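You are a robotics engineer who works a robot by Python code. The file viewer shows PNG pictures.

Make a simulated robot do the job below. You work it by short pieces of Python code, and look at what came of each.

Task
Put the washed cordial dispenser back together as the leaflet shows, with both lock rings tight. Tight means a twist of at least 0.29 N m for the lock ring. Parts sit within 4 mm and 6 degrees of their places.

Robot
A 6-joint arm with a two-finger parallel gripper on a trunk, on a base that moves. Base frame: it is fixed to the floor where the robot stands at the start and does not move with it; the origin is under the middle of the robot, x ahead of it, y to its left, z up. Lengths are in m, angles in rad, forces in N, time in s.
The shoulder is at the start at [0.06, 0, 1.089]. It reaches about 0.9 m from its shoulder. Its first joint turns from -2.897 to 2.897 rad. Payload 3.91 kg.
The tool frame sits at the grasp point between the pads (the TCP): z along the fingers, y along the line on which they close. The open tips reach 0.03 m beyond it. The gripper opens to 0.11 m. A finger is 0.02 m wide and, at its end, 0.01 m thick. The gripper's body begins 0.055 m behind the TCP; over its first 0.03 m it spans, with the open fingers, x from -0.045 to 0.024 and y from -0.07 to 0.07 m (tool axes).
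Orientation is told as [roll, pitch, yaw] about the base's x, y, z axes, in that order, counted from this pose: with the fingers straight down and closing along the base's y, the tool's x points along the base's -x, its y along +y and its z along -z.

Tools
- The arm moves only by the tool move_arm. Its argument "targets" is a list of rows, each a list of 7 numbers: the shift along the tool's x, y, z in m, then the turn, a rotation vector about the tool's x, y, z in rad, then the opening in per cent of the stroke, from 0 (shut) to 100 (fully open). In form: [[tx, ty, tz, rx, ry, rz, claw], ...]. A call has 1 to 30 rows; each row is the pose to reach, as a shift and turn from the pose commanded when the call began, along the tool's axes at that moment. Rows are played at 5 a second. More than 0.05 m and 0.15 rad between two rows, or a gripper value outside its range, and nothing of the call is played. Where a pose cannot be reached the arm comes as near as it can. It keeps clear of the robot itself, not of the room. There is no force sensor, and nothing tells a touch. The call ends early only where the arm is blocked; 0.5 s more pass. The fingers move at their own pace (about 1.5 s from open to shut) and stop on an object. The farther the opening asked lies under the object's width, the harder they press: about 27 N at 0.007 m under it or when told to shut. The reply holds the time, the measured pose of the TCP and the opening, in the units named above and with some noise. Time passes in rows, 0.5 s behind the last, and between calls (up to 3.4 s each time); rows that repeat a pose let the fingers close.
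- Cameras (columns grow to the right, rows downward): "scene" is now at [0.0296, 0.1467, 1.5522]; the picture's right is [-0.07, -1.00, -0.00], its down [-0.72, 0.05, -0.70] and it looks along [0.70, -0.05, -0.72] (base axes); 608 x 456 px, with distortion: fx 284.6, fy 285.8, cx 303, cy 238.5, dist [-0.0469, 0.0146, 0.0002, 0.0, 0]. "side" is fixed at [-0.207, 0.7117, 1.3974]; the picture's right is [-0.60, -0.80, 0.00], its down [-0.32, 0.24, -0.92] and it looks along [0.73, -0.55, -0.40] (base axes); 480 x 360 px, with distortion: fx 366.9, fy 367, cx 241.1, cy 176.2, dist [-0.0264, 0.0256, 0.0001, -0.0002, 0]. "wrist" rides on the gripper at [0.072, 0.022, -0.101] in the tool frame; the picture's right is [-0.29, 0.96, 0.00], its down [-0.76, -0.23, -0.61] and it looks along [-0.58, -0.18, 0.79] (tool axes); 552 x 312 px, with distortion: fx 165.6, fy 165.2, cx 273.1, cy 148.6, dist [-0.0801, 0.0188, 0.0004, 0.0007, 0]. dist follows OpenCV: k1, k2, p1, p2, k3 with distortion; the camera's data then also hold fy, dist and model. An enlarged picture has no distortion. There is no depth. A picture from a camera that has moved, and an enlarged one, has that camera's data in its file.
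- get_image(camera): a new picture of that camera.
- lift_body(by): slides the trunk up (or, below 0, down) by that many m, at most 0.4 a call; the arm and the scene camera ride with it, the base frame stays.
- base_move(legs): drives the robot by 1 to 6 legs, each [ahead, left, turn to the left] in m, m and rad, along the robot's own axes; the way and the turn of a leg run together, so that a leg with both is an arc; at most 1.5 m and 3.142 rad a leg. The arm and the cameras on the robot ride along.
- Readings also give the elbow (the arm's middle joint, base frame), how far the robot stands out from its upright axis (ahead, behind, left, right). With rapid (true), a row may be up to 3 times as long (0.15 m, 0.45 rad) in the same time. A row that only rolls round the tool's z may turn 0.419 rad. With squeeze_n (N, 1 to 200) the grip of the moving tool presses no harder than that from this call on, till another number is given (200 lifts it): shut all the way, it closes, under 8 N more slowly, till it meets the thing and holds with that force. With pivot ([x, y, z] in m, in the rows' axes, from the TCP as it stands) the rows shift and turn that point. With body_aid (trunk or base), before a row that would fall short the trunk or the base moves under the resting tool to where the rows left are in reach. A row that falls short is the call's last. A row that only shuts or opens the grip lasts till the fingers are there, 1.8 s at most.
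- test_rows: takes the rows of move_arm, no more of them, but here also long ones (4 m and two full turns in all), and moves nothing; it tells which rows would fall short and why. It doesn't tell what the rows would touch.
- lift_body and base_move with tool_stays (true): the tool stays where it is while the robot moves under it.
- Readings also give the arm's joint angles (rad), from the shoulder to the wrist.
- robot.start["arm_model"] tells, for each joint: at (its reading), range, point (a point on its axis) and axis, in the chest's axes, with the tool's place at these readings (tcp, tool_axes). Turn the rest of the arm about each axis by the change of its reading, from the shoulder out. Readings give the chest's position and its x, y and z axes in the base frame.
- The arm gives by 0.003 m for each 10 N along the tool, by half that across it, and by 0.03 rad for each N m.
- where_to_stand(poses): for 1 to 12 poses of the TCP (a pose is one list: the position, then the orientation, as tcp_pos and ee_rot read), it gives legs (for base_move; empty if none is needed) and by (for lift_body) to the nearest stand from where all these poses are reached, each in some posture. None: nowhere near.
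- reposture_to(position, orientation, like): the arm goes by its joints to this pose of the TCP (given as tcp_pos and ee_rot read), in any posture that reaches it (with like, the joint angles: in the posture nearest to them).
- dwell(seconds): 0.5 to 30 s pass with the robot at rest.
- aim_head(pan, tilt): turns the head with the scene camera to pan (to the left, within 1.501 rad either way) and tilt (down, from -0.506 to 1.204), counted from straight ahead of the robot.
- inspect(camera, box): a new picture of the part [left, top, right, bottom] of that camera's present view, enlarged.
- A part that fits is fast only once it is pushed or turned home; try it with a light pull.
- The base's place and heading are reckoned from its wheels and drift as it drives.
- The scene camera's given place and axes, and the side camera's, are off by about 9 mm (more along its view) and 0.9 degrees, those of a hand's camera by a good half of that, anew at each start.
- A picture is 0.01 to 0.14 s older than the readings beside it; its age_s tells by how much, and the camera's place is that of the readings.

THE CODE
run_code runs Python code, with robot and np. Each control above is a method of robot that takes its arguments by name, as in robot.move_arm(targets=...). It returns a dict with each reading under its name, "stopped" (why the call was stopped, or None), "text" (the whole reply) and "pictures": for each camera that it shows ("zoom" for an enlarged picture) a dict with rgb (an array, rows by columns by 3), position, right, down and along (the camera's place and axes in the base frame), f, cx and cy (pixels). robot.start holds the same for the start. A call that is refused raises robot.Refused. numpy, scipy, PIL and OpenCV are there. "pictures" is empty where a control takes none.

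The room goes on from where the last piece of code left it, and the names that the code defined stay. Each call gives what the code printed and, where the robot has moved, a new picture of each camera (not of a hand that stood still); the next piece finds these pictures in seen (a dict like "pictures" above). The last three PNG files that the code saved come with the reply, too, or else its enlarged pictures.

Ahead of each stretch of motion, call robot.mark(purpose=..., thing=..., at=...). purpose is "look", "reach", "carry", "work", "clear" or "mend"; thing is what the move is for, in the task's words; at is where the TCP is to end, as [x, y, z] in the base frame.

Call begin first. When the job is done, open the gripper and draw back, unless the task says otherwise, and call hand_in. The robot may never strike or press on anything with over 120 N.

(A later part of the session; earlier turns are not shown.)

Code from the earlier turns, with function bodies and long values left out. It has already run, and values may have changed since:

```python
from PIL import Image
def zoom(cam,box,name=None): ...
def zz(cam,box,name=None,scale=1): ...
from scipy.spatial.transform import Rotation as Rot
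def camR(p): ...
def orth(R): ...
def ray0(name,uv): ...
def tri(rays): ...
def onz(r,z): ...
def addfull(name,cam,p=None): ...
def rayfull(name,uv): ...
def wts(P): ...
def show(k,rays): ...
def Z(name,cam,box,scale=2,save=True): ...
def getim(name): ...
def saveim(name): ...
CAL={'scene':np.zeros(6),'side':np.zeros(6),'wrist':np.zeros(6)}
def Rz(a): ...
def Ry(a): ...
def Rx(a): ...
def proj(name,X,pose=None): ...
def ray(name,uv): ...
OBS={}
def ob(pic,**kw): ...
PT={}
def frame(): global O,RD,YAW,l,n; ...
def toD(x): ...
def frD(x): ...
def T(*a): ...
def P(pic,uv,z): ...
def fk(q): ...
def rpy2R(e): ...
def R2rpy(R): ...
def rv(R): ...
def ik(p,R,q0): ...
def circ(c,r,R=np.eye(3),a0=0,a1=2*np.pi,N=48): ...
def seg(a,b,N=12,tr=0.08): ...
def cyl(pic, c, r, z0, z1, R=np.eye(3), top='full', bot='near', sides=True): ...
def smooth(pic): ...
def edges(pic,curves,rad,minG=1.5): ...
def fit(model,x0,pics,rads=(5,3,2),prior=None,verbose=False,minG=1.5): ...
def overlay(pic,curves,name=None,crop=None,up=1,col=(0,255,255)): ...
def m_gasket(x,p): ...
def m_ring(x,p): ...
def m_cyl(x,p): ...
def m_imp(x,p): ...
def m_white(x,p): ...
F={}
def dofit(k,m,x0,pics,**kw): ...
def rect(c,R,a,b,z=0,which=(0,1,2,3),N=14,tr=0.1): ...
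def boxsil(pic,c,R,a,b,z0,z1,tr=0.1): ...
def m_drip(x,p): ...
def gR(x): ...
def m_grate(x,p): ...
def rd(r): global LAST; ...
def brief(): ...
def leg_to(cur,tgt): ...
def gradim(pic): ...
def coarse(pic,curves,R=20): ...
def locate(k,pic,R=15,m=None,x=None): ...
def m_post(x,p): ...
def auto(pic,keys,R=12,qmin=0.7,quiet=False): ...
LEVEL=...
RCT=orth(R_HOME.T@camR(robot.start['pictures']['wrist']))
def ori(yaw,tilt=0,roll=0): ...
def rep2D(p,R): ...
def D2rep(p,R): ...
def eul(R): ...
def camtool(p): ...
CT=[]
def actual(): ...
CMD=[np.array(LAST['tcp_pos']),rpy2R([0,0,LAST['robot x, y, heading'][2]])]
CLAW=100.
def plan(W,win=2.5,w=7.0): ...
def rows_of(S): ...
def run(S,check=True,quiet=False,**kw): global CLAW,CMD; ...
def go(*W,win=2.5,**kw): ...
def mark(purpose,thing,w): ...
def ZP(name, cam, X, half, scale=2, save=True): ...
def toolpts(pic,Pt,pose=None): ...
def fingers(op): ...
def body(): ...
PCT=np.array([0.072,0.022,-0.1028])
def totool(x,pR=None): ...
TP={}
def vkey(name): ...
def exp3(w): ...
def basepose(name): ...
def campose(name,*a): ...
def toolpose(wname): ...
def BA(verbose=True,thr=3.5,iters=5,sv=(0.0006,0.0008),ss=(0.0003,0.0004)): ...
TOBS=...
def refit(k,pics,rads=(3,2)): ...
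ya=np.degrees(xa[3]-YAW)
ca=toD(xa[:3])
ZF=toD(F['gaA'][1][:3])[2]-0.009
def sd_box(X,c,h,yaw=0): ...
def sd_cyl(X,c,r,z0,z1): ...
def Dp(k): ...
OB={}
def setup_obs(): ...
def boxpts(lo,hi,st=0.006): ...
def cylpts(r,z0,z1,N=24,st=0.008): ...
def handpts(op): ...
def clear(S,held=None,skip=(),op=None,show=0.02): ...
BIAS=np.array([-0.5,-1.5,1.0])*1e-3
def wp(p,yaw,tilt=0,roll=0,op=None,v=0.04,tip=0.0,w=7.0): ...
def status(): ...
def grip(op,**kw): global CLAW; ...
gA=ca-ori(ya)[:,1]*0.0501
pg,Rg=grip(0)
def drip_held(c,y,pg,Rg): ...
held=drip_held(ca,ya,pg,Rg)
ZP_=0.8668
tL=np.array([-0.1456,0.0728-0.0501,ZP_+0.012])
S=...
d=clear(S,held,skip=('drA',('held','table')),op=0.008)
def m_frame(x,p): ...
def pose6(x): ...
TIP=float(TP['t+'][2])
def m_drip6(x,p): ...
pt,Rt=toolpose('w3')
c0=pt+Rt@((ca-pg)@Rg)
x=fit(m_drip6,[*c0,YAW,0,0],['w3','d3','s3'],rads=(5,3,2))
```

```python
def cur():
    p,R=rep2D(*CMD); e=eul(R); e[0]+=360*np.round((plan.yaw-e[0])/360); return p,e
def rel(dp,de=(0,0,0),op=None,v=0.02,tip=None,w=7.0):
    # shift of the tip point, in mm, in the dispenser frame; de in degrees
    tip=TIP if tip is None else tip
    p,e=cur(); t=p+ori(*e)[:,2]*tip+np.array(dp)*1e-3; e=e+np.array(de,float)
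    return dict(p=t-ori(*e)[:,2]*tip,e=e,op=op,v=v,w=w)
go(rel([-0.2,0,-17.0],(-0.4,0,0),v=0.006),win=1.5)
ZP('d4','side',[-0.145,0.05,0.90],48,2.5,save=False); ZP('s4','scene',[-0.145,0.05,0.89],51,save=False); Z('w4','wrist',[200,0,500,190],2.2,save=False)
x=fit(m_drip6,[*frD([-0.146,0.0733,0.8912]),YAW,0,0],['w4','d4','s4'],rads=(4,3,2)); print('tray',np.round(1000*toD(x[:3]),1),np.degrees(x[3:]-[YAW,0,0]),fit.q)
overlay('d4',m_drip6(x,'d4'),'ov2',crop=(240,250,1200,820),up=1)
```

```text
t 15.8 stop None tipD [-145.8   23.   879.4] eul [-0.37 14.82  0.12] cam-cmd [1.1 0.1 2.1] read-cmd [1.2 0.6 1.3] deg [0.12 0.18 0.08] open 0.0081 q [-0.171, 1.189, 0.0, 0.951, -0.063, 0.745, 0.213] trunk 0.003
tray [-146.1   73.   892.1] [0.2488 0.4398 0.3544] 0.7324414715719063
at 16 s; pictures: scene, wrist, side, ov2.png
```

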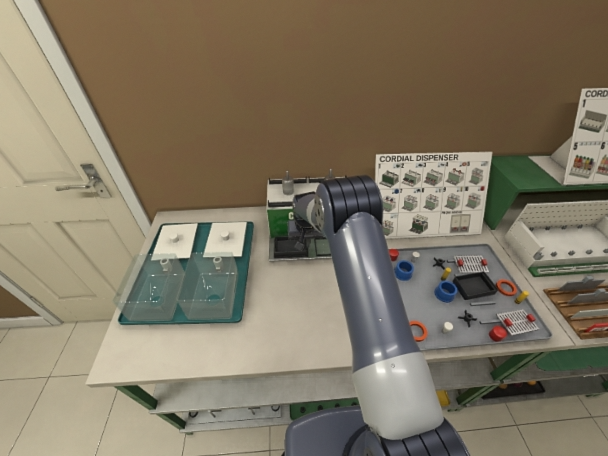

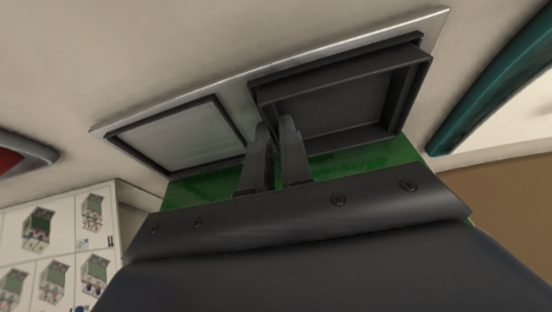

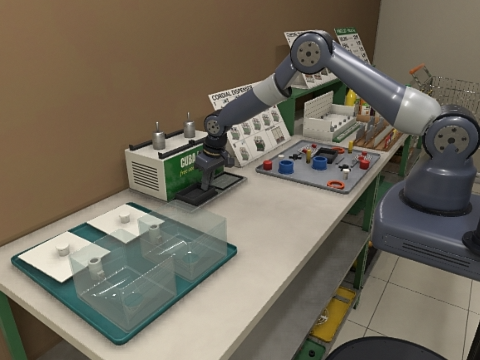

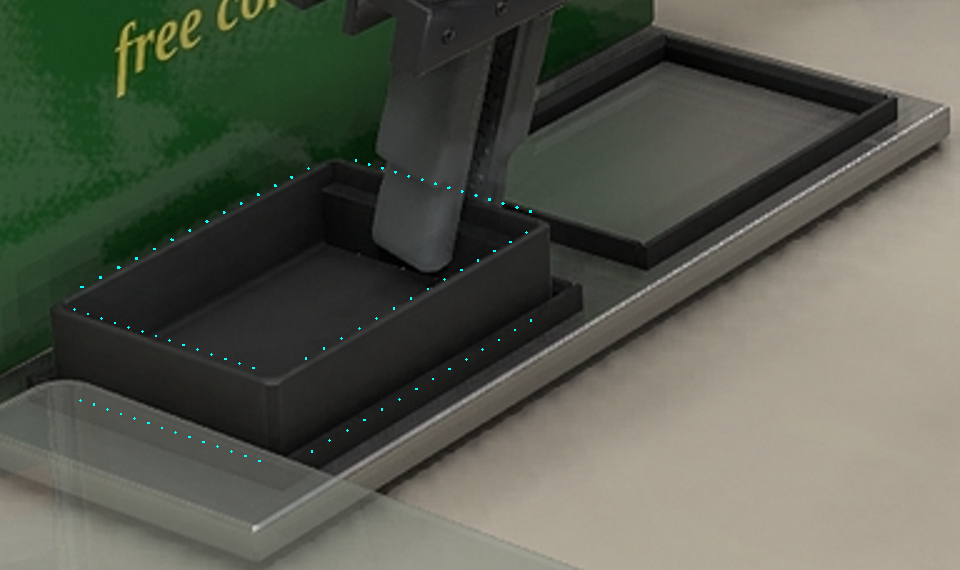

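```python
BIAS=np.array([0.6,-0.2,0.7])*1e-3
def opening_row(op):
    p,e=cur(); return [(np.concatenate([p,e]),op/110*100)]
def plan_after(op,W,win=2.5):
    global CLAW
    c=CLAW; CLAW=op/110*100; S=plan(W,win); CLAW=c; return opening_row(op)+S
xb=refit('drB',['s0_t2','d0_t2','s1_t','w1_t']); yb=np.degrees(xb[3]-YAW); cb=toD(xb[:3]); print(yb)
ZF=Dp('gaA')[2]-0.009
del OB['drA']; OB['trayL']=lambda X:sd_box(X,[-0.146,0.073,0.8795],[.0365,.054,.0125])
gB=cb+ori(yb)[:,1]*0.0501; gB[2]=ZF+0.012
S1=plan_after(22,[rel([0,0,35],v=0.025)],win=1.5)
mark('clear','drip tray',rel([0,0,35]))
p_up=rel([0,0,45],v=0.03)
S=plan_after(22,[p_up,wp([-0.22,-0.10,0.955],3,15,tip=TIP),wp(gB+[0,0,0.075],yb,15,tip=TIP),wp(gB+[0,0,0.03],yb,15,tip=TIP,v=0.03),wp(gB,yb,15,tip=TIP,v=0.015)])
d=clear(S,skip=('drB','trayL'))
mark('reach','drip tray',wp(gB,yb,15,tip=TIP))
assert d>0.003 and run(S)
pg,Rg=grip(0); assert 0.004<LAST['opening']<0.011
held=drip_held(cb,yb,pg,Rg)
tR=np.array([-0.146,-0.0728+0.0501,0.867+0.012])
S=plan([wp(gB+[0,0,0.075],yb,15,tip=TIP,v=0.03),wp([-0.19,-0.05,0.945],0,15,tip=TIP),wp(tR+[0,0,0.04],0,15,tip=TIP,v=0.03),wp(tR+[0,0,0.014],0,15,tip=TIP,v=0.015)])
d=clear(S,held,skip=('drB',('held','table')),op=0.008)
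mark('carry','drip tray',wp(tR,0,15,tip=TIP)); assert d>0.003 and run(S)
Z('w5','wrist',[90,20,370,200],2.2,save=False); ZP('d5','side',[-0.145,-0.03,0.90],48,2.5,save=False)
pt,Rt=toolpose('w5'); c0=pt+Rt@((cb-pg)@Rg)
x=fit(m_drip6,[*c0,YAW,0,0],['w5','d5'],rads=(5,3,2)); print('tray',np.round(1000*toD(x[:3]),1),np.degrees(x[3:]-[YAW,0,0]),fit.q,'pred',np.round(1000*toD(c0),1))
overlay('w5',m_drip6(x,'w5')+m_frame(F['frR'][1],'w5'),'ov1'); overlay('d5',m_drip6(x,'d5')+m_frame(F['frR'][1],'d5'),'ov2',crop=(0,250,1200,820))
```

```text
drB [-344.6 -504.1  882.5] [461.1  73.6 107.9  25.4] 0.92
7.430394942222183
rows 22 near: {'fing-table': (np.float64(8.7), 21), 'fing-plate': (np.float64(7.7), 0), 'fing-riB': (np.float64(4.8), 21)}
t 21.5 stop None tipD [-351.8 -452.5  868.8] eul [ 7.21 14.9   0.17] cam-cmd [-0.1  1.7  0.1] read-cmd [-0.9  0.5  0.8] deg [ 0.15  0.12 -0.17] open 0.0221 q [0.789, 1.098, 0.0, 1.203, 0.323, 0.71, -1.152] trunk 0.003
t 22.3 stop None tipD [-352.2 -454.7  869.5] eul [ 7.14 14.86  0.17] cam-cmd [-0.5 -0.5  0.8] read-cmd [-1.3  0.   1.1] deg [ 0.15  0.16 -0.24] open 0.0081 q [0.789, 1.098, 0.0, 1.201, 0.321, 0.712, -1.152] trunk 0.003
rows 20 near: {'fing-table': (np.float64(11.8), 0), 'fing-riB': (np.float64(12.0), 0), 'held-housing': (np.float64(17.5), 18), 'held-plate': (np.float64(13.3), 19), 'held-piA': (np.float64(13.3), 3), 'held-grA': (np.float64(8.8), 1)}
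t 26.9 stop None tipD [-144.   -20.1  892. ] eul [ 0.03 14.94  0.04] cam-cmd [ 2.6  2.4 -0.3] read-cmd [1.9 2.1 0.8] deg [0.04 0.06 0.04] open 0.0081 q [-0.098, 1.15, 0.0, 0.988, -0.035, 0.744, 0.113] trunk 0.003
tray [-144.1  -69.4  906. ] [0.3118 0.019  0.4529] 0.6785714285714286 pred [-142.7  -70.   905.2]
at 27 s; pictures: scene, wrist, side, ov1.png, ov2.png
```

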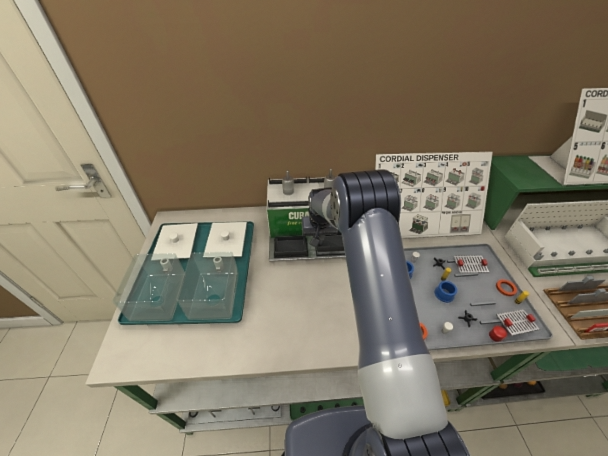

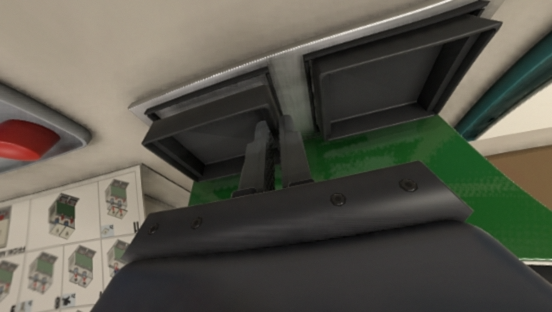

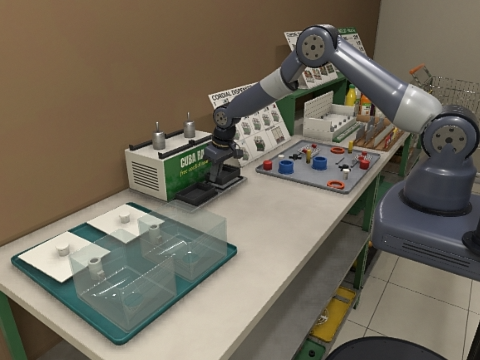

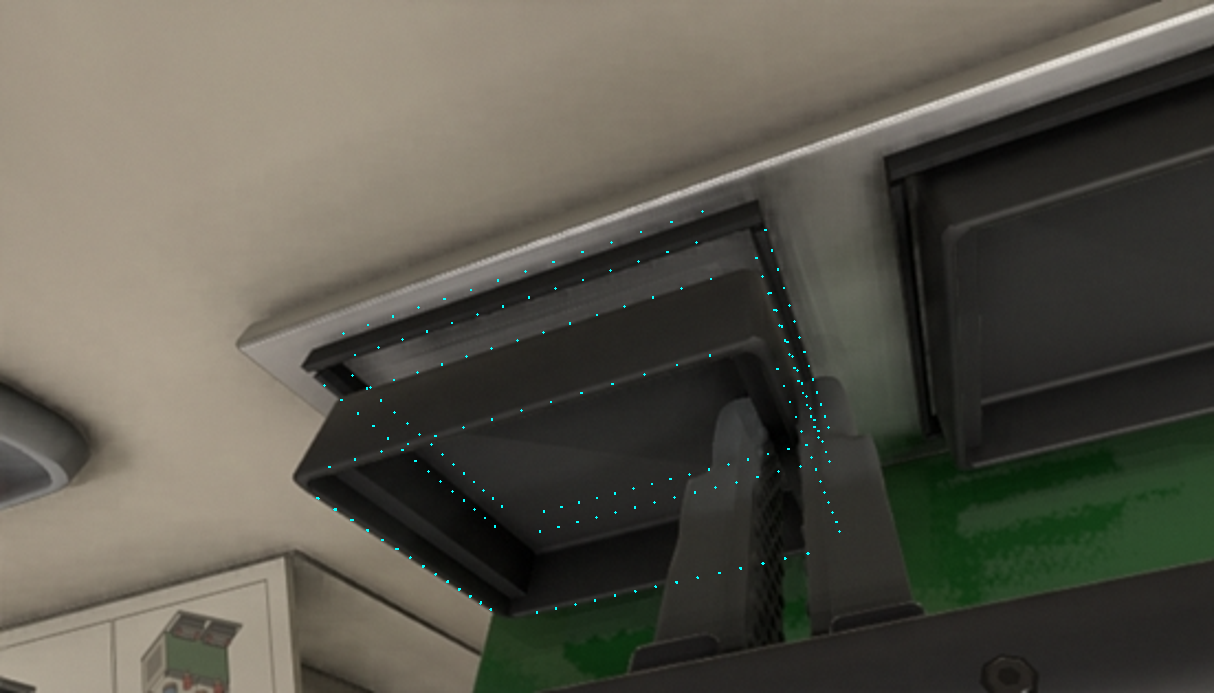

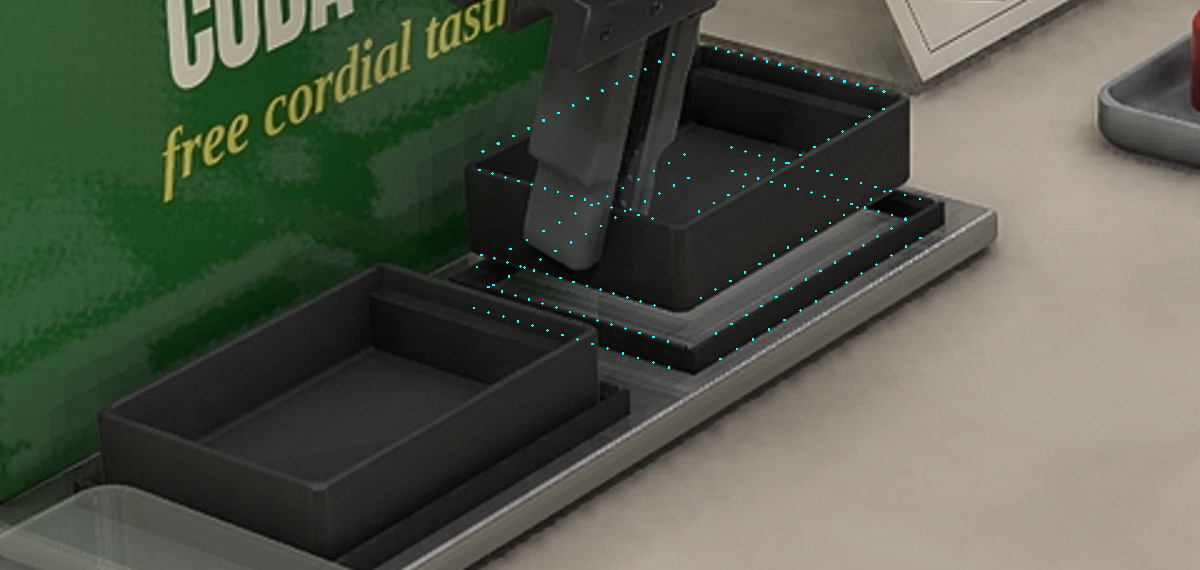

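```python
go(rel([-0.5,-1.4,-5],(-0.2,0,0),v=0.004),rel([-0.5,-1.4,-16.0],(-0.2,0,0),v=0.005),win=1.5)
Z('w6','wrist',[90,20,370,200],2.2,save=False); ZP('d6','side',[-0.145,-0.03,0.90],48,2.5,save=False)
x=fit(m_drip6,[*frD([-0.146,-0.0728,0.892]),YAW,0,0],['w6','d6'],rads=(4,3,2)); print('tray',np.round(1000*toD(x[:3]),1),np.degrees(x[3:]-[YAW,0,0]),fit.q)
overlay('d6',m_drip6(x,'d6'),'ov2',crop=(0,250,1200,820))
Z('s6_t','scene',[425,240,555,345])
```

```text
t 28.3 stop None tipD [-147.5  -23.4  877.3] eul [-0.55 14.82 -0.11] cam-cmd [-0.3  0.5  1. ] read-cmd [-0.6  1.   1.7] deg [-0.11  0.18 -0.38] open 0.0081 q [-0.096, 1.173, 0.0, 0.99, -0.04, 0.719, 0.124] trunk 0.003
tray [-147.9  -72.4  892.2] [ 0.4786 -0.1896  0.814 ] 0.6683168316831684
at 28 s; pictures: scene, wrist, side, ov2.png, s6_t.png
```

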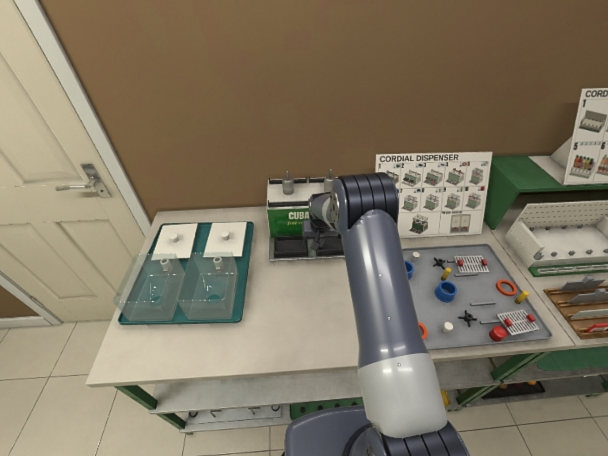

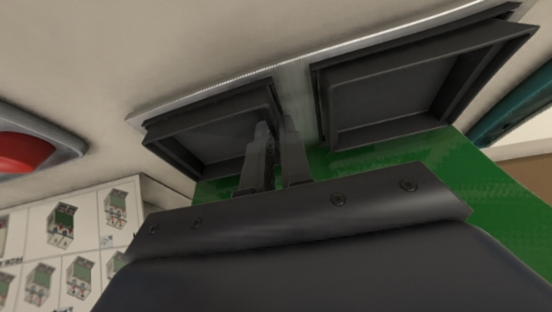

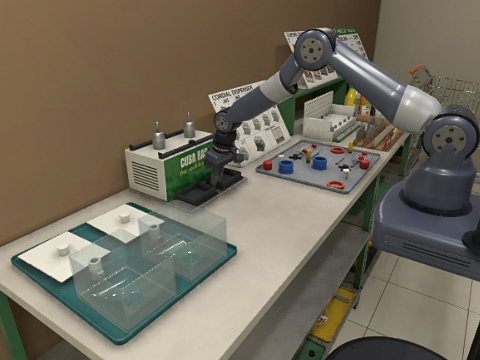

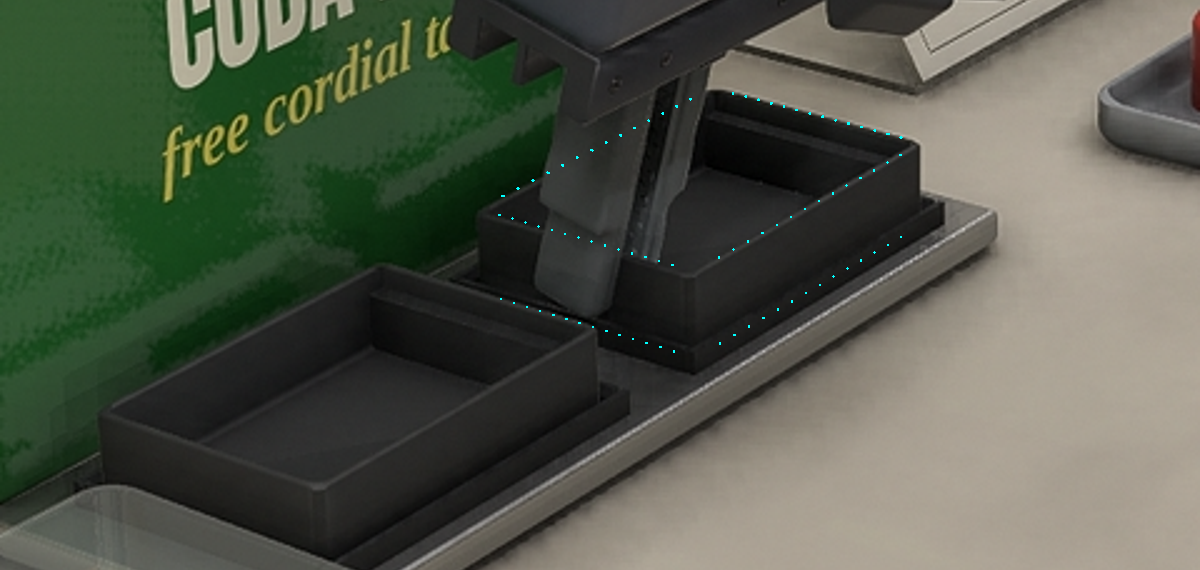

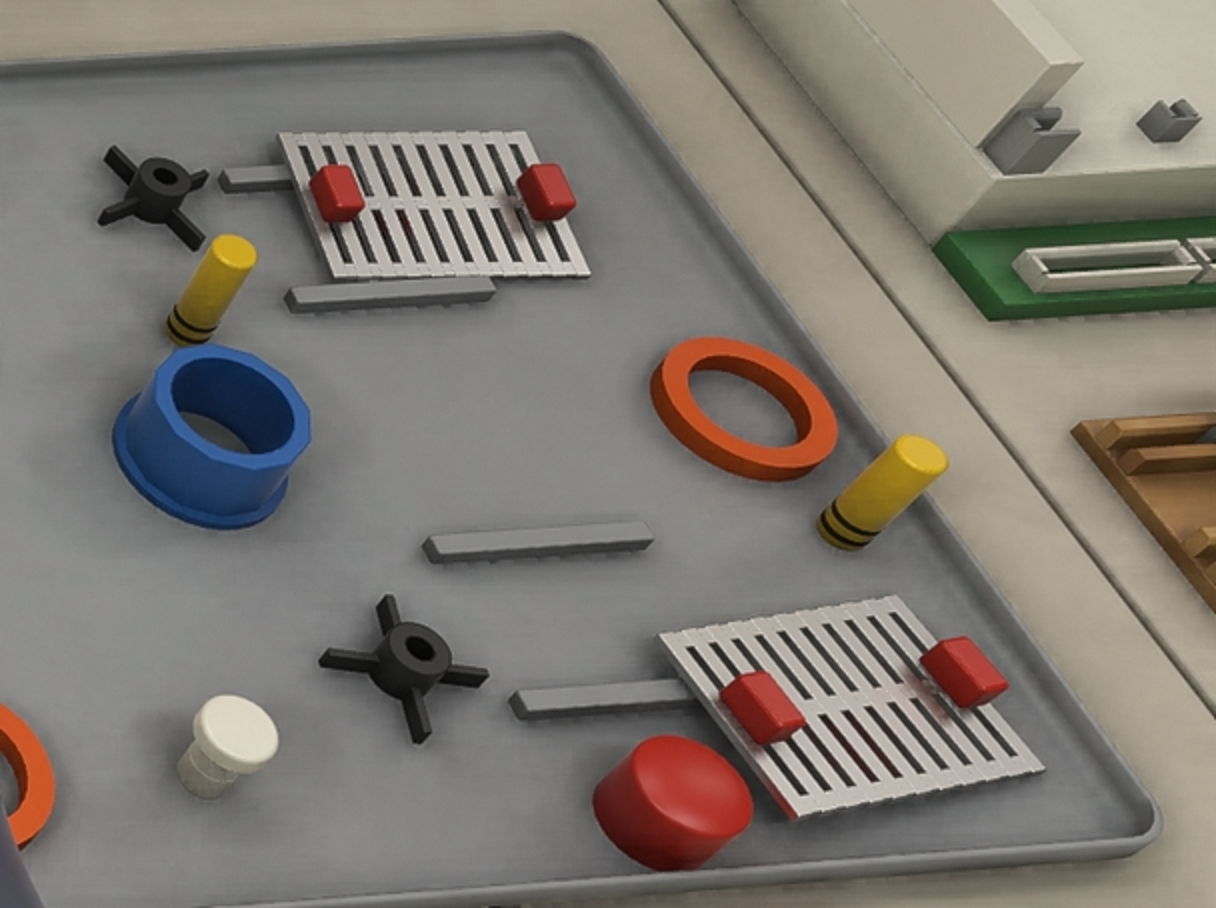

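```python
from scipy.spatial import ConvexHull
def hullcurves(pic,corners,N=7):
    uv=proj(pic,corners); h=ConvexHull(uv).vertices
    return [(h[i],h[(i+1)%len(h)]) for i in range(len(h))]
def grate_corners(x,s):
    R=pose6(x); hl,hw,hh,hy=x[8:12]
    return np.array([x[:3]+R@np.array([a*hl/2,s*hy+b*hw/2,c*hh]) for a in(-1,1) for b in(-1,1) for c in(0,1)])
HC={}
def m_grate(x,p):
    R=pose6(x); C=rect(x[:3],R,x[6],x[7],0)
    for s in (-1,1):
        K=grate_corners(x,s); key=(p,s,tuple(np.round(x[:2],1)),m_grate.tag)
        if (p,s,m_grate.tag) not in HC: HC[(p,s,m_grate.tag)]=hullcurves(p,K)
        C+=[seg(K[i],K[j],7,0.2) for i,j in HC[(p,s,m_grate.tag)]]
    return C
def init_grate(c):
    c=np.array(c); ey=(c[0]-c[1]+c[3]-c[2]); ey/=np.linalg.norm(ey); ex=(c[0]-c[3]+c[1]-c[2]); ex-=ey*(ex@ey); ex/=np.linalg.norm(ex)
    e=Rot.from_matrix(np.array([ex,ey,np.cross(ex,ey)]).T).as_euler('ZYX'); return [*c.mean(0),*e,.066,.100,.020,.010,.013,.042]
GR={}
for k,pics in (('A',['s6_t','s0_t1','d0_t1','w1_t']),('B',['s6_t','s0_t2','d0_t2','w1_t'])):
    m_grate.tag=k; x=fit(m_grate,init_grate([PT['g%s%d'%(k,i)] for i in (1,2,3,4)]),pics,rads=(3,2,1.5)); GR[k]=x
    print(k,np.round(1000*toD(x[:3]),1),np.round(np.degrees(x[3:6]-[YAW,0,0]),2),np.round(1000*x[6:],1),fit.q)
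C=[]
for k in 'AB': m_grate.tag=k; C+=m_grate(GR[k],'s6_t')
overlay('s6_t',C,'ov1')
```

```text
A [-255.5 -537.5  865.9] [-2.66 -7.7   0.74] [ 66.4 102.4  18.1  10.7  14.   41.9] 0.8918918918918919
B [-473.2 -574.4  865.8] [8.64 0.04 6.61] [ 66.1 103.6  18.9   9.9  13.8  42.7] 0.9370503597122302
at 28 s; pictures: ov1.png
```

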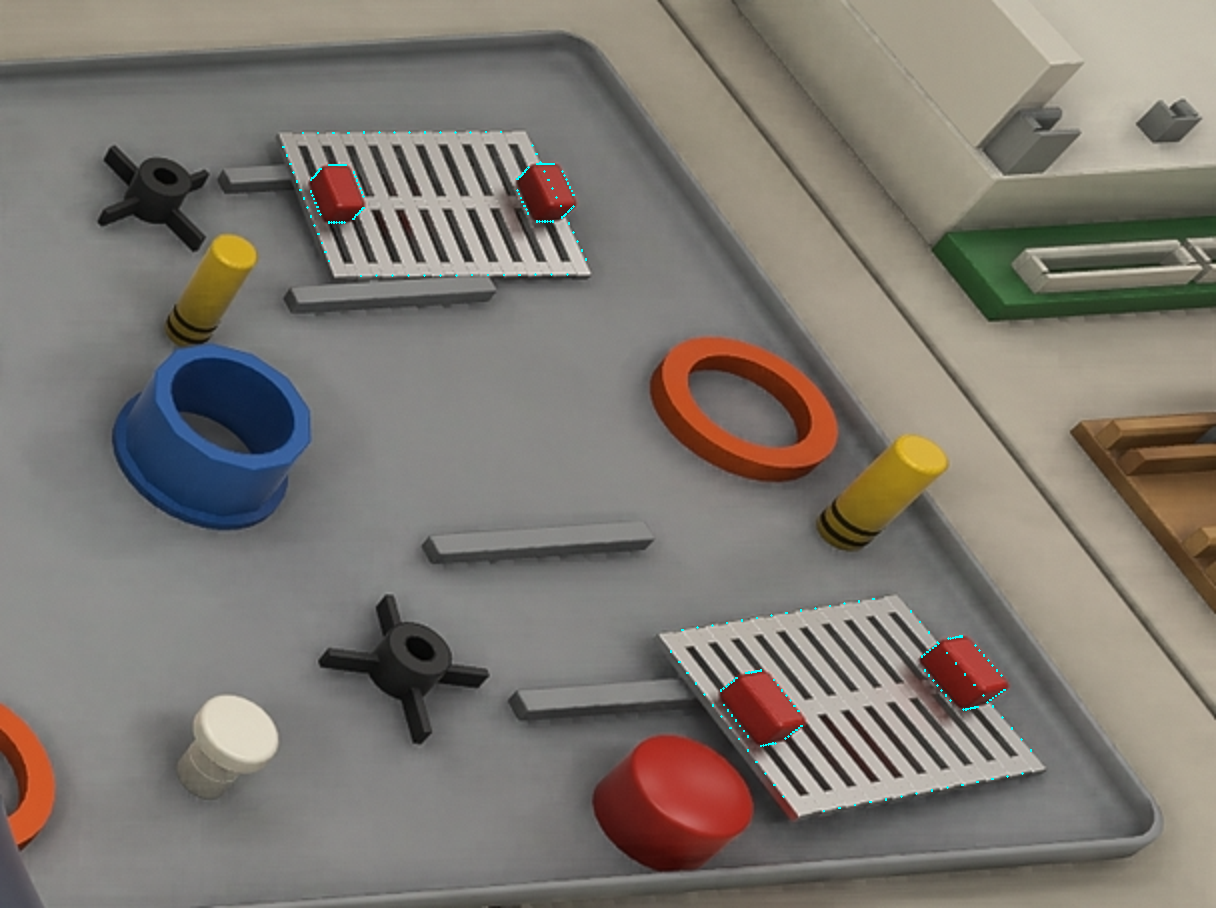

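```python
BIAS=np.array([0.2,0.1,0.6])*1e-3
print('rim inner',[np.round(toD(P('s6_t',uv,ZF+0.012))*1000) for uv in [(1150,812),(960,560),(600,55),(700,875)]],[np.round(toD(P('w2',uv,ZF+0.012))*1000) for uv in [(92,100),(300,28),(250,330)]])
del OB['drB']; OB['trayR']=lambda X:sd_box(X,[-0.1475,-0.0725,0.8795],[.0365,.054,.0125])
def grate_grasp(k,tilt):
    x=GR[k]; Rg_=RD.T@pose6(x); c=toD(x[:3]); return c+Rg_[:,2]*0.0052,eul(Rg_@ori(0,tilt)),c,Rg_
def grate_held(c,Rg_,pg,Rg): return ((boxpts([-.033,-.051,-.003],[.033,.051,0.014],0.012)@Rg_.T+c)-pg)@Rg
g,e,cG,RG=grate_grasp('A',15); print(g,e)
S=plan_after(22,[rel([0,0,45],v=0.03),wp([-0.22,-0.16,0.965],0,17,tip=TIP,op=108),wp(g+[-0.01,0,0.075],*e,tip=TIP),wp(g+[-0.003,0,0.028],*e,tip=TIP,v=0.03),wp(g,*e,tip=TIP,v=0.012)])
d=clear(S,skip=('grA','trayR'))
mark('reach','grate',wp(g,*e,tip=TIP))
assert d>0.003 and run(S)
Z('w7','wrist',[130,20,450,210],2.2); m_grate.tag='A7'
x=fit(m_grate,GR['A'],['w7'],rads=(6,4,2),prior=[.003]*3+[.005]*3+[1e-5]*6); print(np.round(1000*(toD(x[:3])-cG),1),fit.q)
overlay('w7',m_grate(GR['A'],'w7'),'w7')
```

```text
rim inner [array([-519., -645.,  869.]), array([-426., -642.,  869.]), array([-185., -643.,  869.]), array([-530., -488.,  869.])] [array([-525., -236.,  869.]), array([-475., -231.,  869.]), array([-524., -292.,  869.])]
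[-0.2561 -0.5375  0.8711] [-2.8678 22.6998  0.7903]
rows 23 near: {'fing-table': (np.float64(8.4), 22), 'fing-plate': (np.float64(6.7), 0), 'fing-trayL': (np.float64(13.9), 3)}
t 33.8 stop None tipD [-256.  -537.1  868.6] eul [-2.96 22.34  0.91] cam-cmd [ 0.5  0.5 -1.8] read-cmd [-0.5  1.  -1.2] deg [ 0.13  0.35 -0.05] open 0.1075 q [0.796, 1.354, 0.0, 0.656, 0.36, 0.88, -0.949] trunk 0.003
[-0.7 -0.1 -0. ] 0.8918918918918919
at 34 s; pictures: scene, wrist, side, w7.png
```

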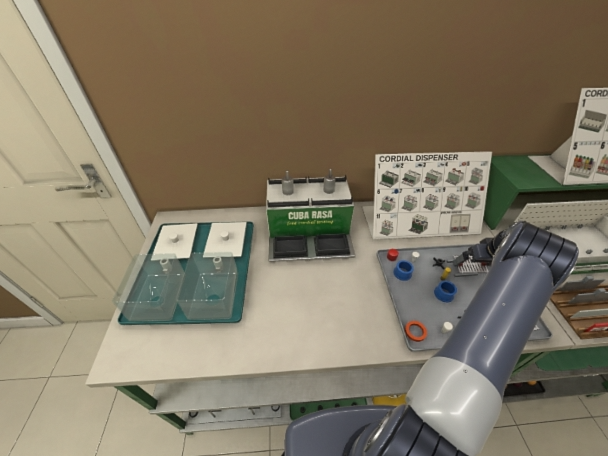

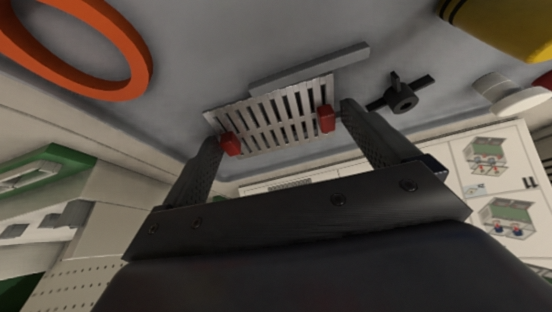

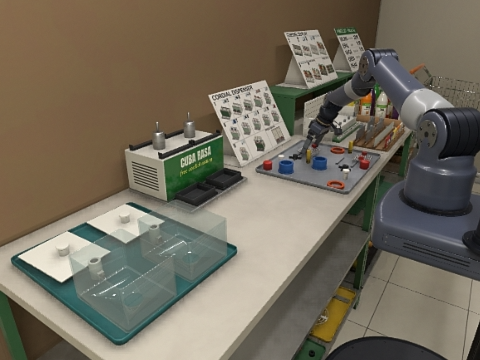

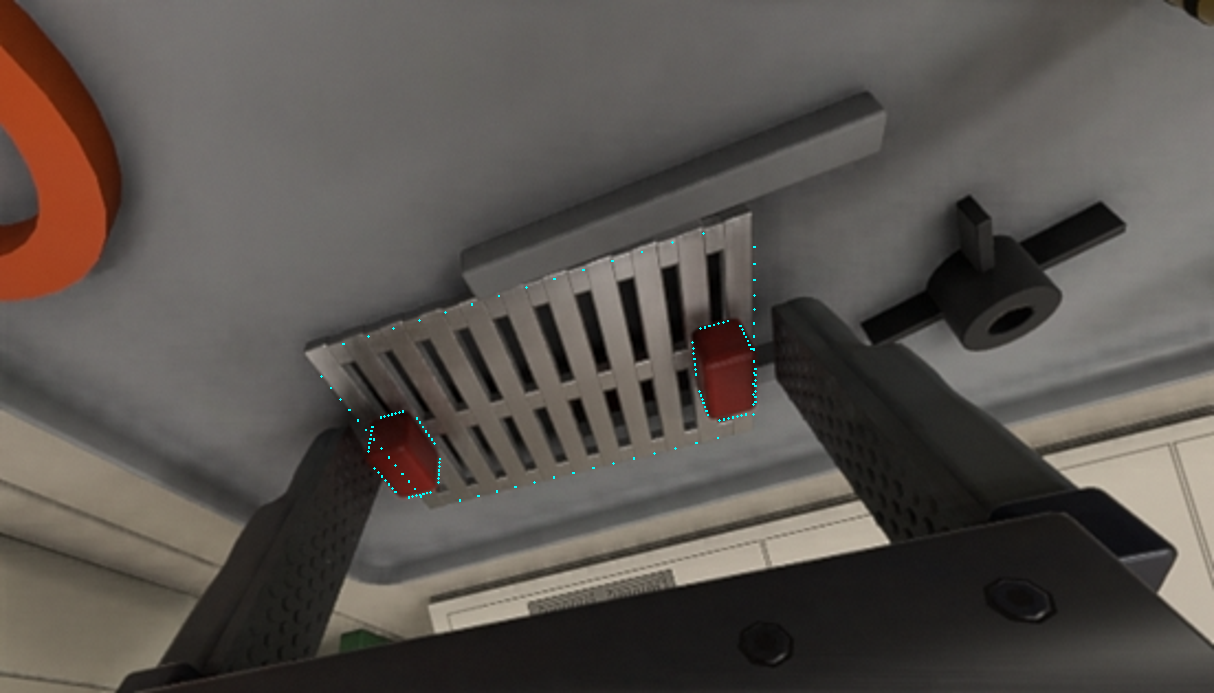

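```python
ZP('s7','scene',[-0.145,0,0.89],55,save=False); ZP('d7','side',[-0.145,0,0.89],48,2.5,save=False)
def m_dtop(x,p): return rect(x[:3],Rz(x[3]),.0731,.1081,0)
TR={}
for k,c in (('L',[-0.146,0.073,0.892]),('R',[-0.1475,-0.0725,0.892])):
    x=fit(m_dtop,[*frD(c),YAW],['s7','d7'],rads=(3,2,1.5)); TR[k]=x; print(k,np.round(1000*toD(x[:3]),1),np.degrees(x[3]-YAW),fit.q)
overlay('s7',m_dtop(TR['L'],0)+m_dtop(TR['R'],0),'ov3',crop=(200,300,1000,600),up=1.5)
w=rel([0,0,1.3]); k=np.concatenate([w['p'],w['e']])
run([(k,CLAW),(k,0.)])
pg,Rg=rep2D(*actual()); assert 0.088<LAST['opening']<0.098
held=grate_held(cG,RG,pg,Rg); relG=(cG-pg)@Rg; print(relG)
def place_pose(c,yaw,tilt,relp,roll=0):
    R=ori(yaw,tilt,roll); return np.asarray(c)-R@relp
cT=toD(TR['L'][:3]); yT=np.degrees(TR['L'][3]-YAW); pT=place_pose(cT,yT,15,relG)
S=plan([wp(g+[0,0,0.02],*e,tip=TIP,v=0.015),wp(g+[-0.01,0,0.085],*e,tip=TIP),wp(pT+[-0.05,-0.12,0.07],yT,15),wp(pT+[0,0,0.04],yT,15),wp(pT+[0,0,0.012],yT,15,v=0.012)])
d=clear(S,held,skip=('grA',('held','table')),op=0.095)
mark('carry','grate',wp(pT,yT,15)); assert d>0.003 and run(S)
Z('w8','wrist',[130,20,450,210],2.2,save=False); ZP('d8','side',cT+[0,0,.01],48,2.5,save=False)
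pt,Rt=toolpose('w8'); x0=GR['A'].copy(); x0[:3]=pt+Rt@relG; x0[3:6]=[YAW,0,0]; m_grate.tag='A8'
x=fit(m_grate,x0,['w8','d8'],rads=(5,3,2),prior=[.005]*3+[.03]*3+[1e-5]*6); print('grate',np.round(1000*toD(x[:3]),1),np.degrees(x[3:6]-[YAW,0,0]),fit.q,'pred',np.round(1000*toD(x0[:3]),1))
overlay('w8',m_grate(x,'w8')+m_dtop(TR['L'],0),'ov1'); overlay('d8',m_grate(x,'d8')+m_dtop(TR['L'],0),'ov2',crop=(200,200,1200,750))
```

```text
L [-144.6   73.   890.8] -0.36765750598953667 0.8928571428571429
R [-145.9  -72.7  891.1] 0.15262618169595332 0.7477477477477478
t 34.9 stop None tipD [-256.6 -536.6  870. ] eul [-2.94 22.59  0.97] cam-cmd [-0.2  0.9 -1.8] read-cmd [-2.2 -0.3 -0.9] deg [ 0.17  0.1  -0.  ] open 0.0953 q [0.798, 1.347, 0.0, 0.667, 0.367, 0.876, -0.956] trunk 0.003
[ 0.0004 -0.0009  0.0306]
rows 24 near: {'fing-table': (np.float64(11.3), 0), 'fing-trayL': (np.float64(11.8), 23), 'held-trayL': (np.float64(7.0), 23)}
t 40.6 stop None tipD [-145.8   72.6  907.5] eul [-0.6  15.    0.09] cam-cmd [-0.3 -1.2  1.1] read-cmd [-1.  -0.4  1.1] deg [ 0.08  0.   -0.21] open 0.0953 q [-0.255, 1.162, 0.0, 0.908, -0.089, 0.819, 0.311] trunk 0.003
grate [-145.1   73.   900.9] [-0.6844 -1.098  -0.4574] 0.7410071942446043 pred [-145.1   71.7  903.4]
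at 41 s; pictures: scene, wrist, side, ov3.png, ov1.png, ov2.png
```

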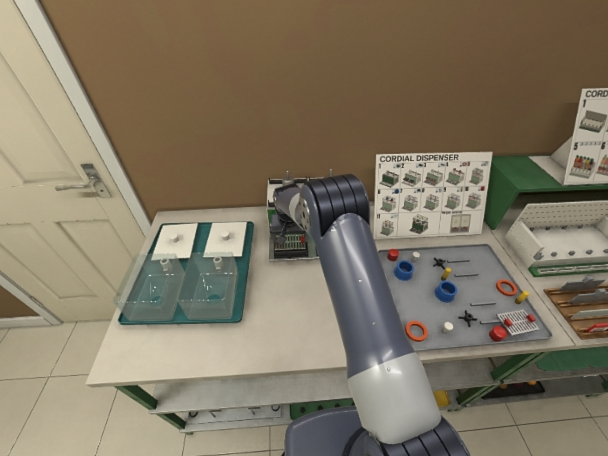

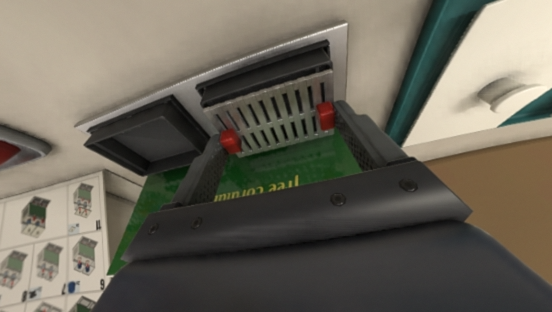

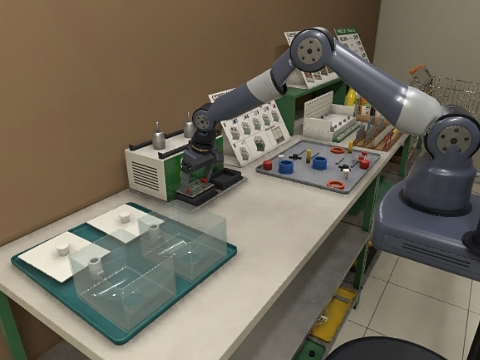

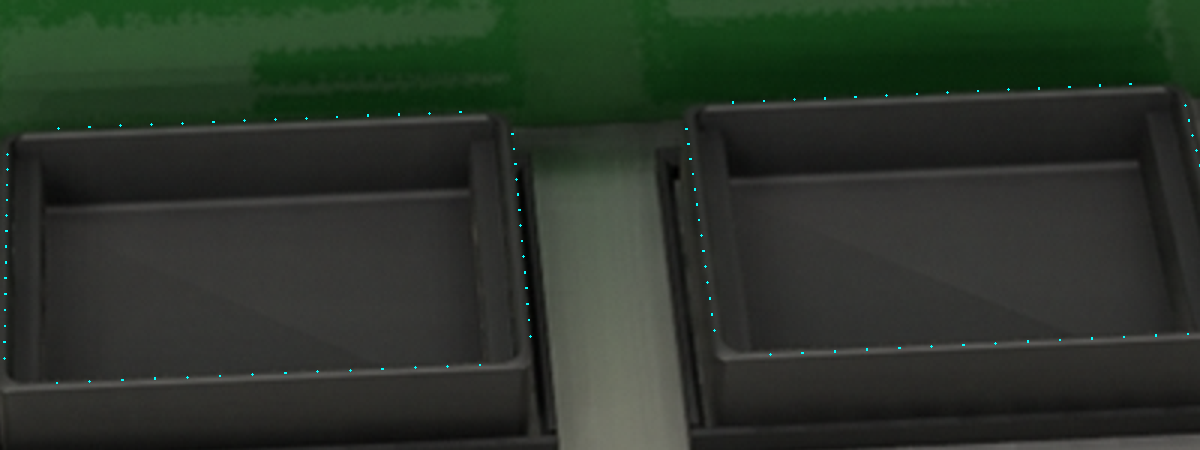

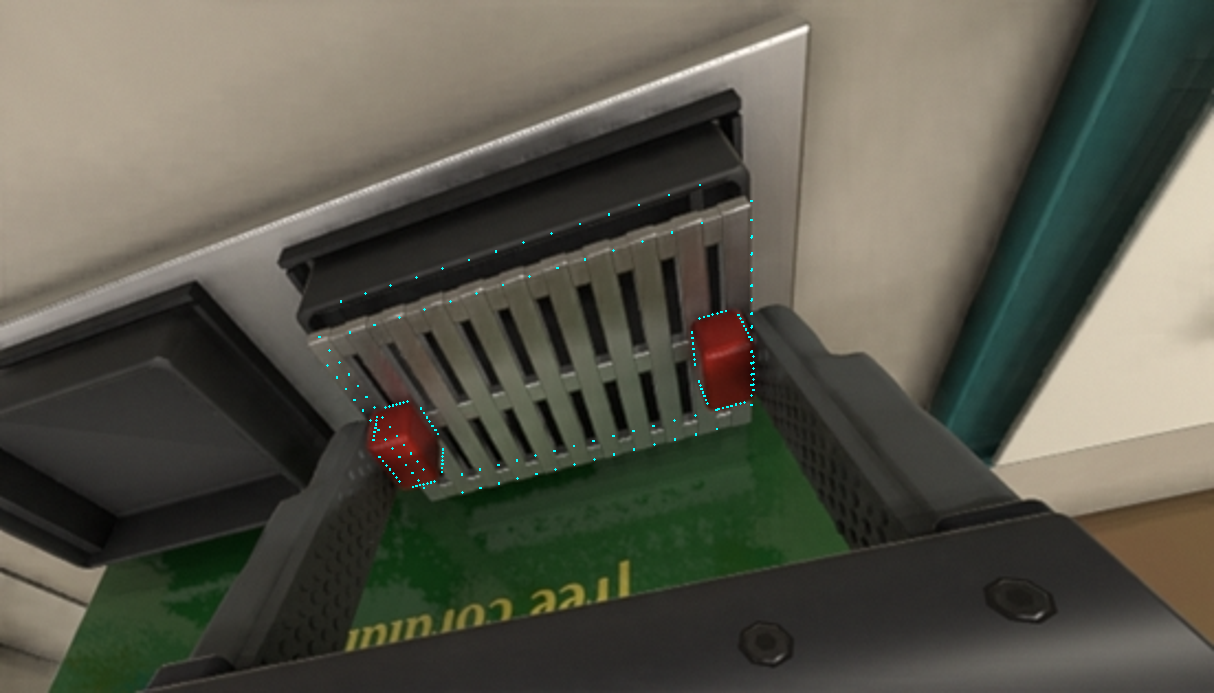

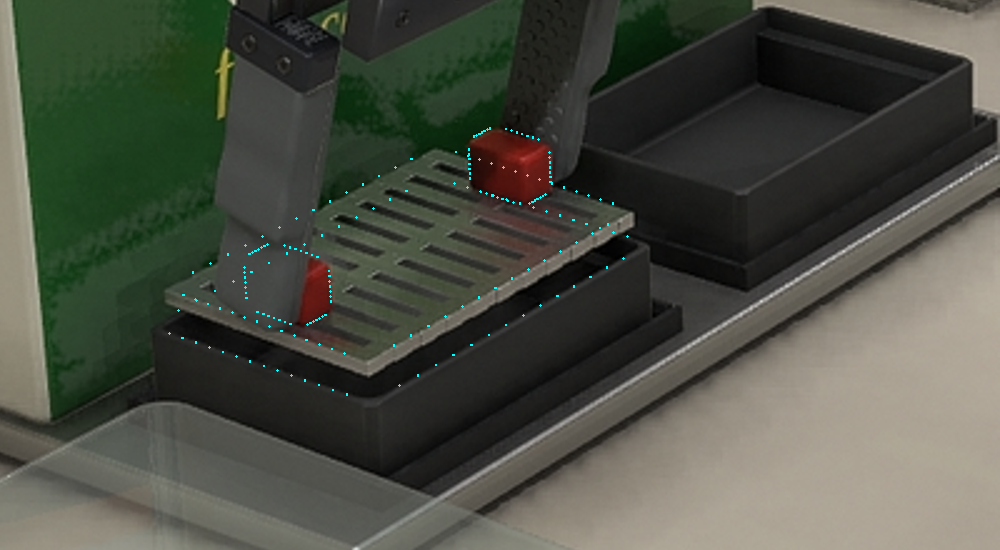

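```python
go(rel([-0.2,-0.4,-12.8],(0.2,-0.6,0),v=0.005),win=1.5)
Z('w9','wrist',[130,20,450,210],2.2); ZP('d9','side',cT+[0,0,.01],48,2.5,save=False); getim('d9').crop((200,200,1200,750)).save('ov2.png')
```

```text
t 41.6 stop None tipD [-145.    71.9  899.2] eul [-0.42 14.34 -0.6 ] cam-cmd [ 0.7 -1.2  5.6] read-cmd [ 0.2 -0.8  5.1] deg [-0.58  0.07 -0.4 ] open 0.0953 q [-0.255, 1.185, 0.0, 0.885, -0.099, 0.834, 0.318] trunk 0.003
at 42 s; pictures: scene, wrist, side, w9.png, ov2.png
```

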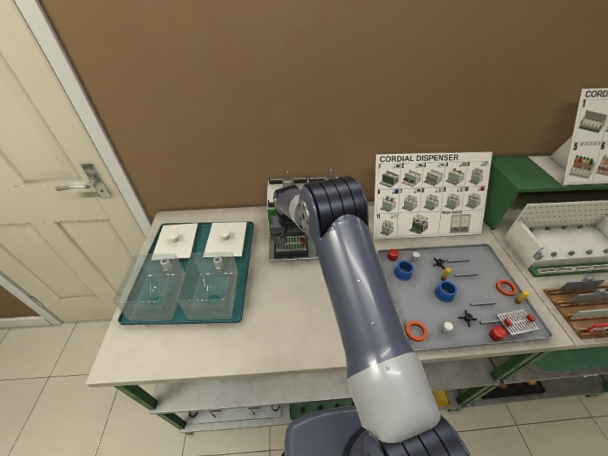

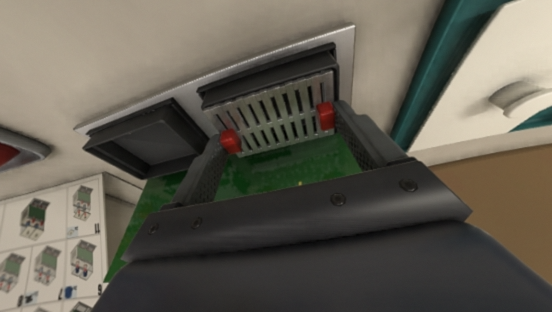

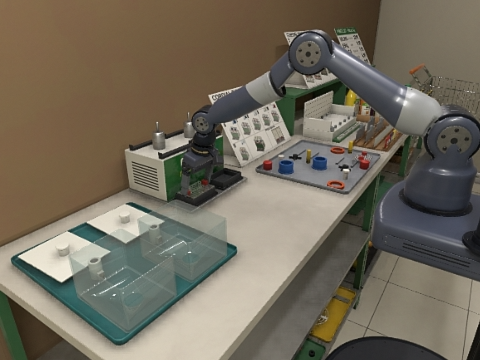

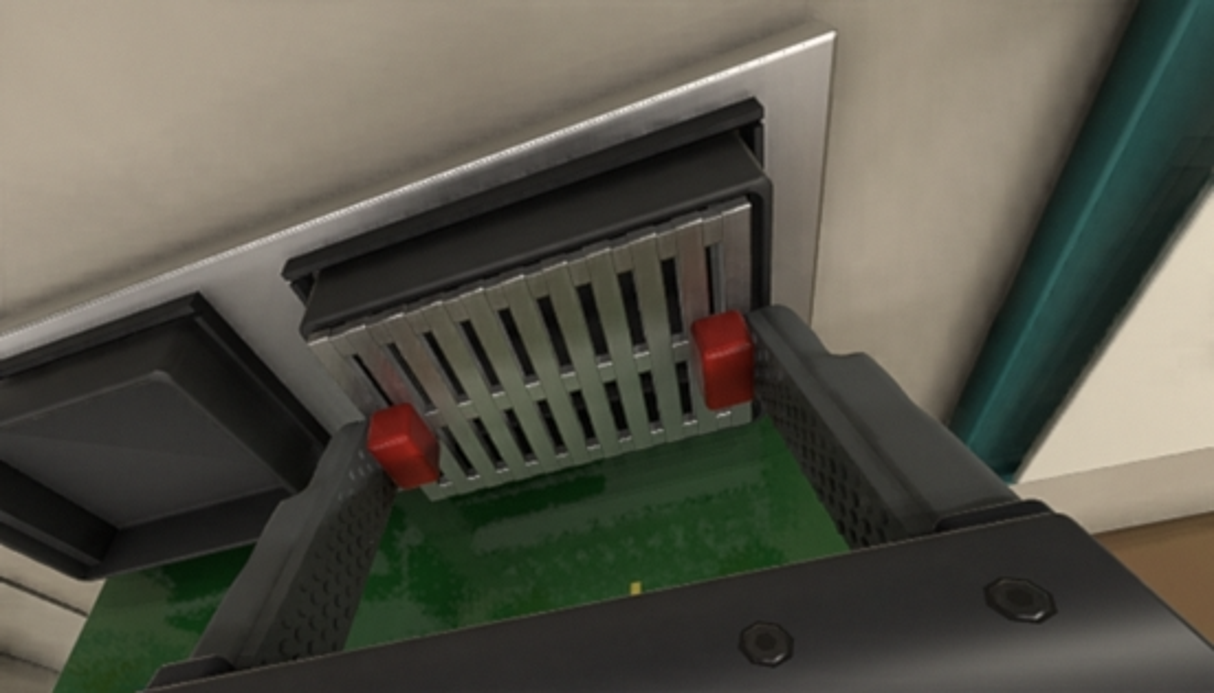

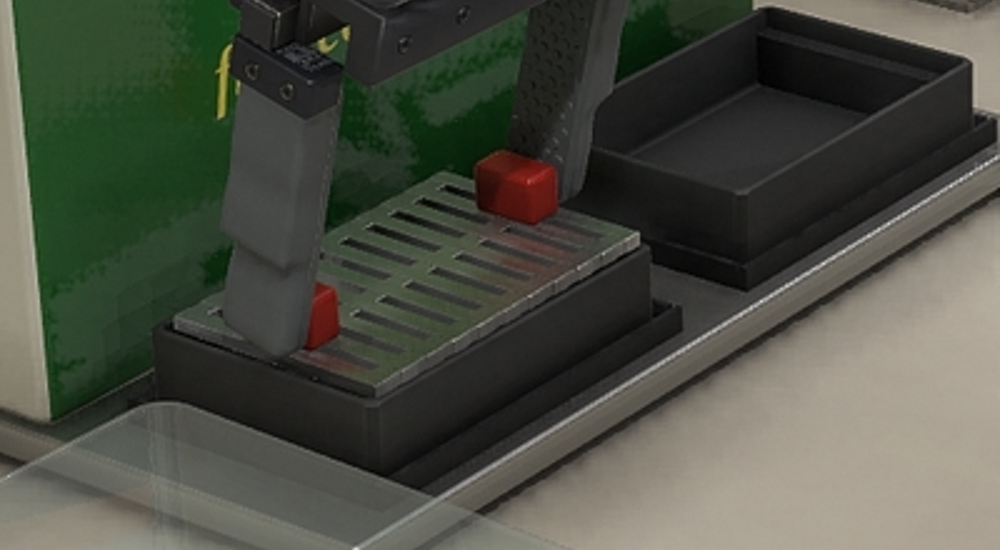

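```python
o=np.array([200,200])
for k,a,b in [('g NL',(752,207),(373,387)),('g NR',(306,343),(640,233)),('g FL',(752,420),(173,320)),('g FR',(432,500),(445,170)),('t NL',(772,181),(372,408)),('t NR',(298,331),(652,247))]:
    x,e=T('w9',a,'d9',np.array(b)+o); print(k,np.round(1000*toD(x),1),e)
for pics in (['s7','d7'],['d7','w6'],['d9','w9']):
    def m_t(x,p):
        c=x[:3];R=Rz(x[3]); vis=boxsil(p,c,R,.073,.108,0,0); C=rect(c,R,.073,.108,0,[i for i in range(4) if not vis[i]])+rect(c,R,.073,.108,-0.0007,[i for i in range(4) if vis[i]])
        for sx in(-1,1):
            for sy in (-1,1): pass
        return C
    x=fit(m_t,[*frD([-0.146,0.073,0.892]),YAW],pics,rads=(2,1.5)); print(pics,np.round(1000*toD(x[:3]),1),np.degrees(x[3]-YAW),fit.q)
im=getim('w9').crop((250,130,850,430)).resize((1200,600),Image.BICUBIC); a=np.array(im).astype(float); Image.fromarray((255*(a/255)**0.6).astype(np.uint8)).save('ov1.png')
im=getim('d9').crop((330,350,880,650)).resize((1100,600),Image.BICUBIC); a=np.array(im).astype(float); Image.fromarray((255*(a/255)**0.6).astype(np.uint8)).save('ov2.png')
```

```text
g NL [-178.1  123.2  892.7] [0.3, 0.3]
g NR [-179.5   20.7  893.9] [0.2, 0.2]
g FL [-112.2  122.7  892.5] [0.4, 0.4]
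g FR [-114.9   21.6  895.9] [0.4, 0.4]
t NL [-181.1  127.7  890. ] [0.6, 0.6]
t NR [-180.5   17.7  888.9] [0.5, 0.5]
['s7', 'd7'] [-145.5   73.   890.8] -0.1430666096884142 0.8928571428571429
['d7', 'w6'] [-145.4   72.8  890.7] -0.5757029728630962 0.8395061728395061
['d9', 'w9'] [-145.2   73.   892.3] -0.6203719977453503 0.6090909090909091
at 42 s; pictures: ov1.png, ov2.png
```

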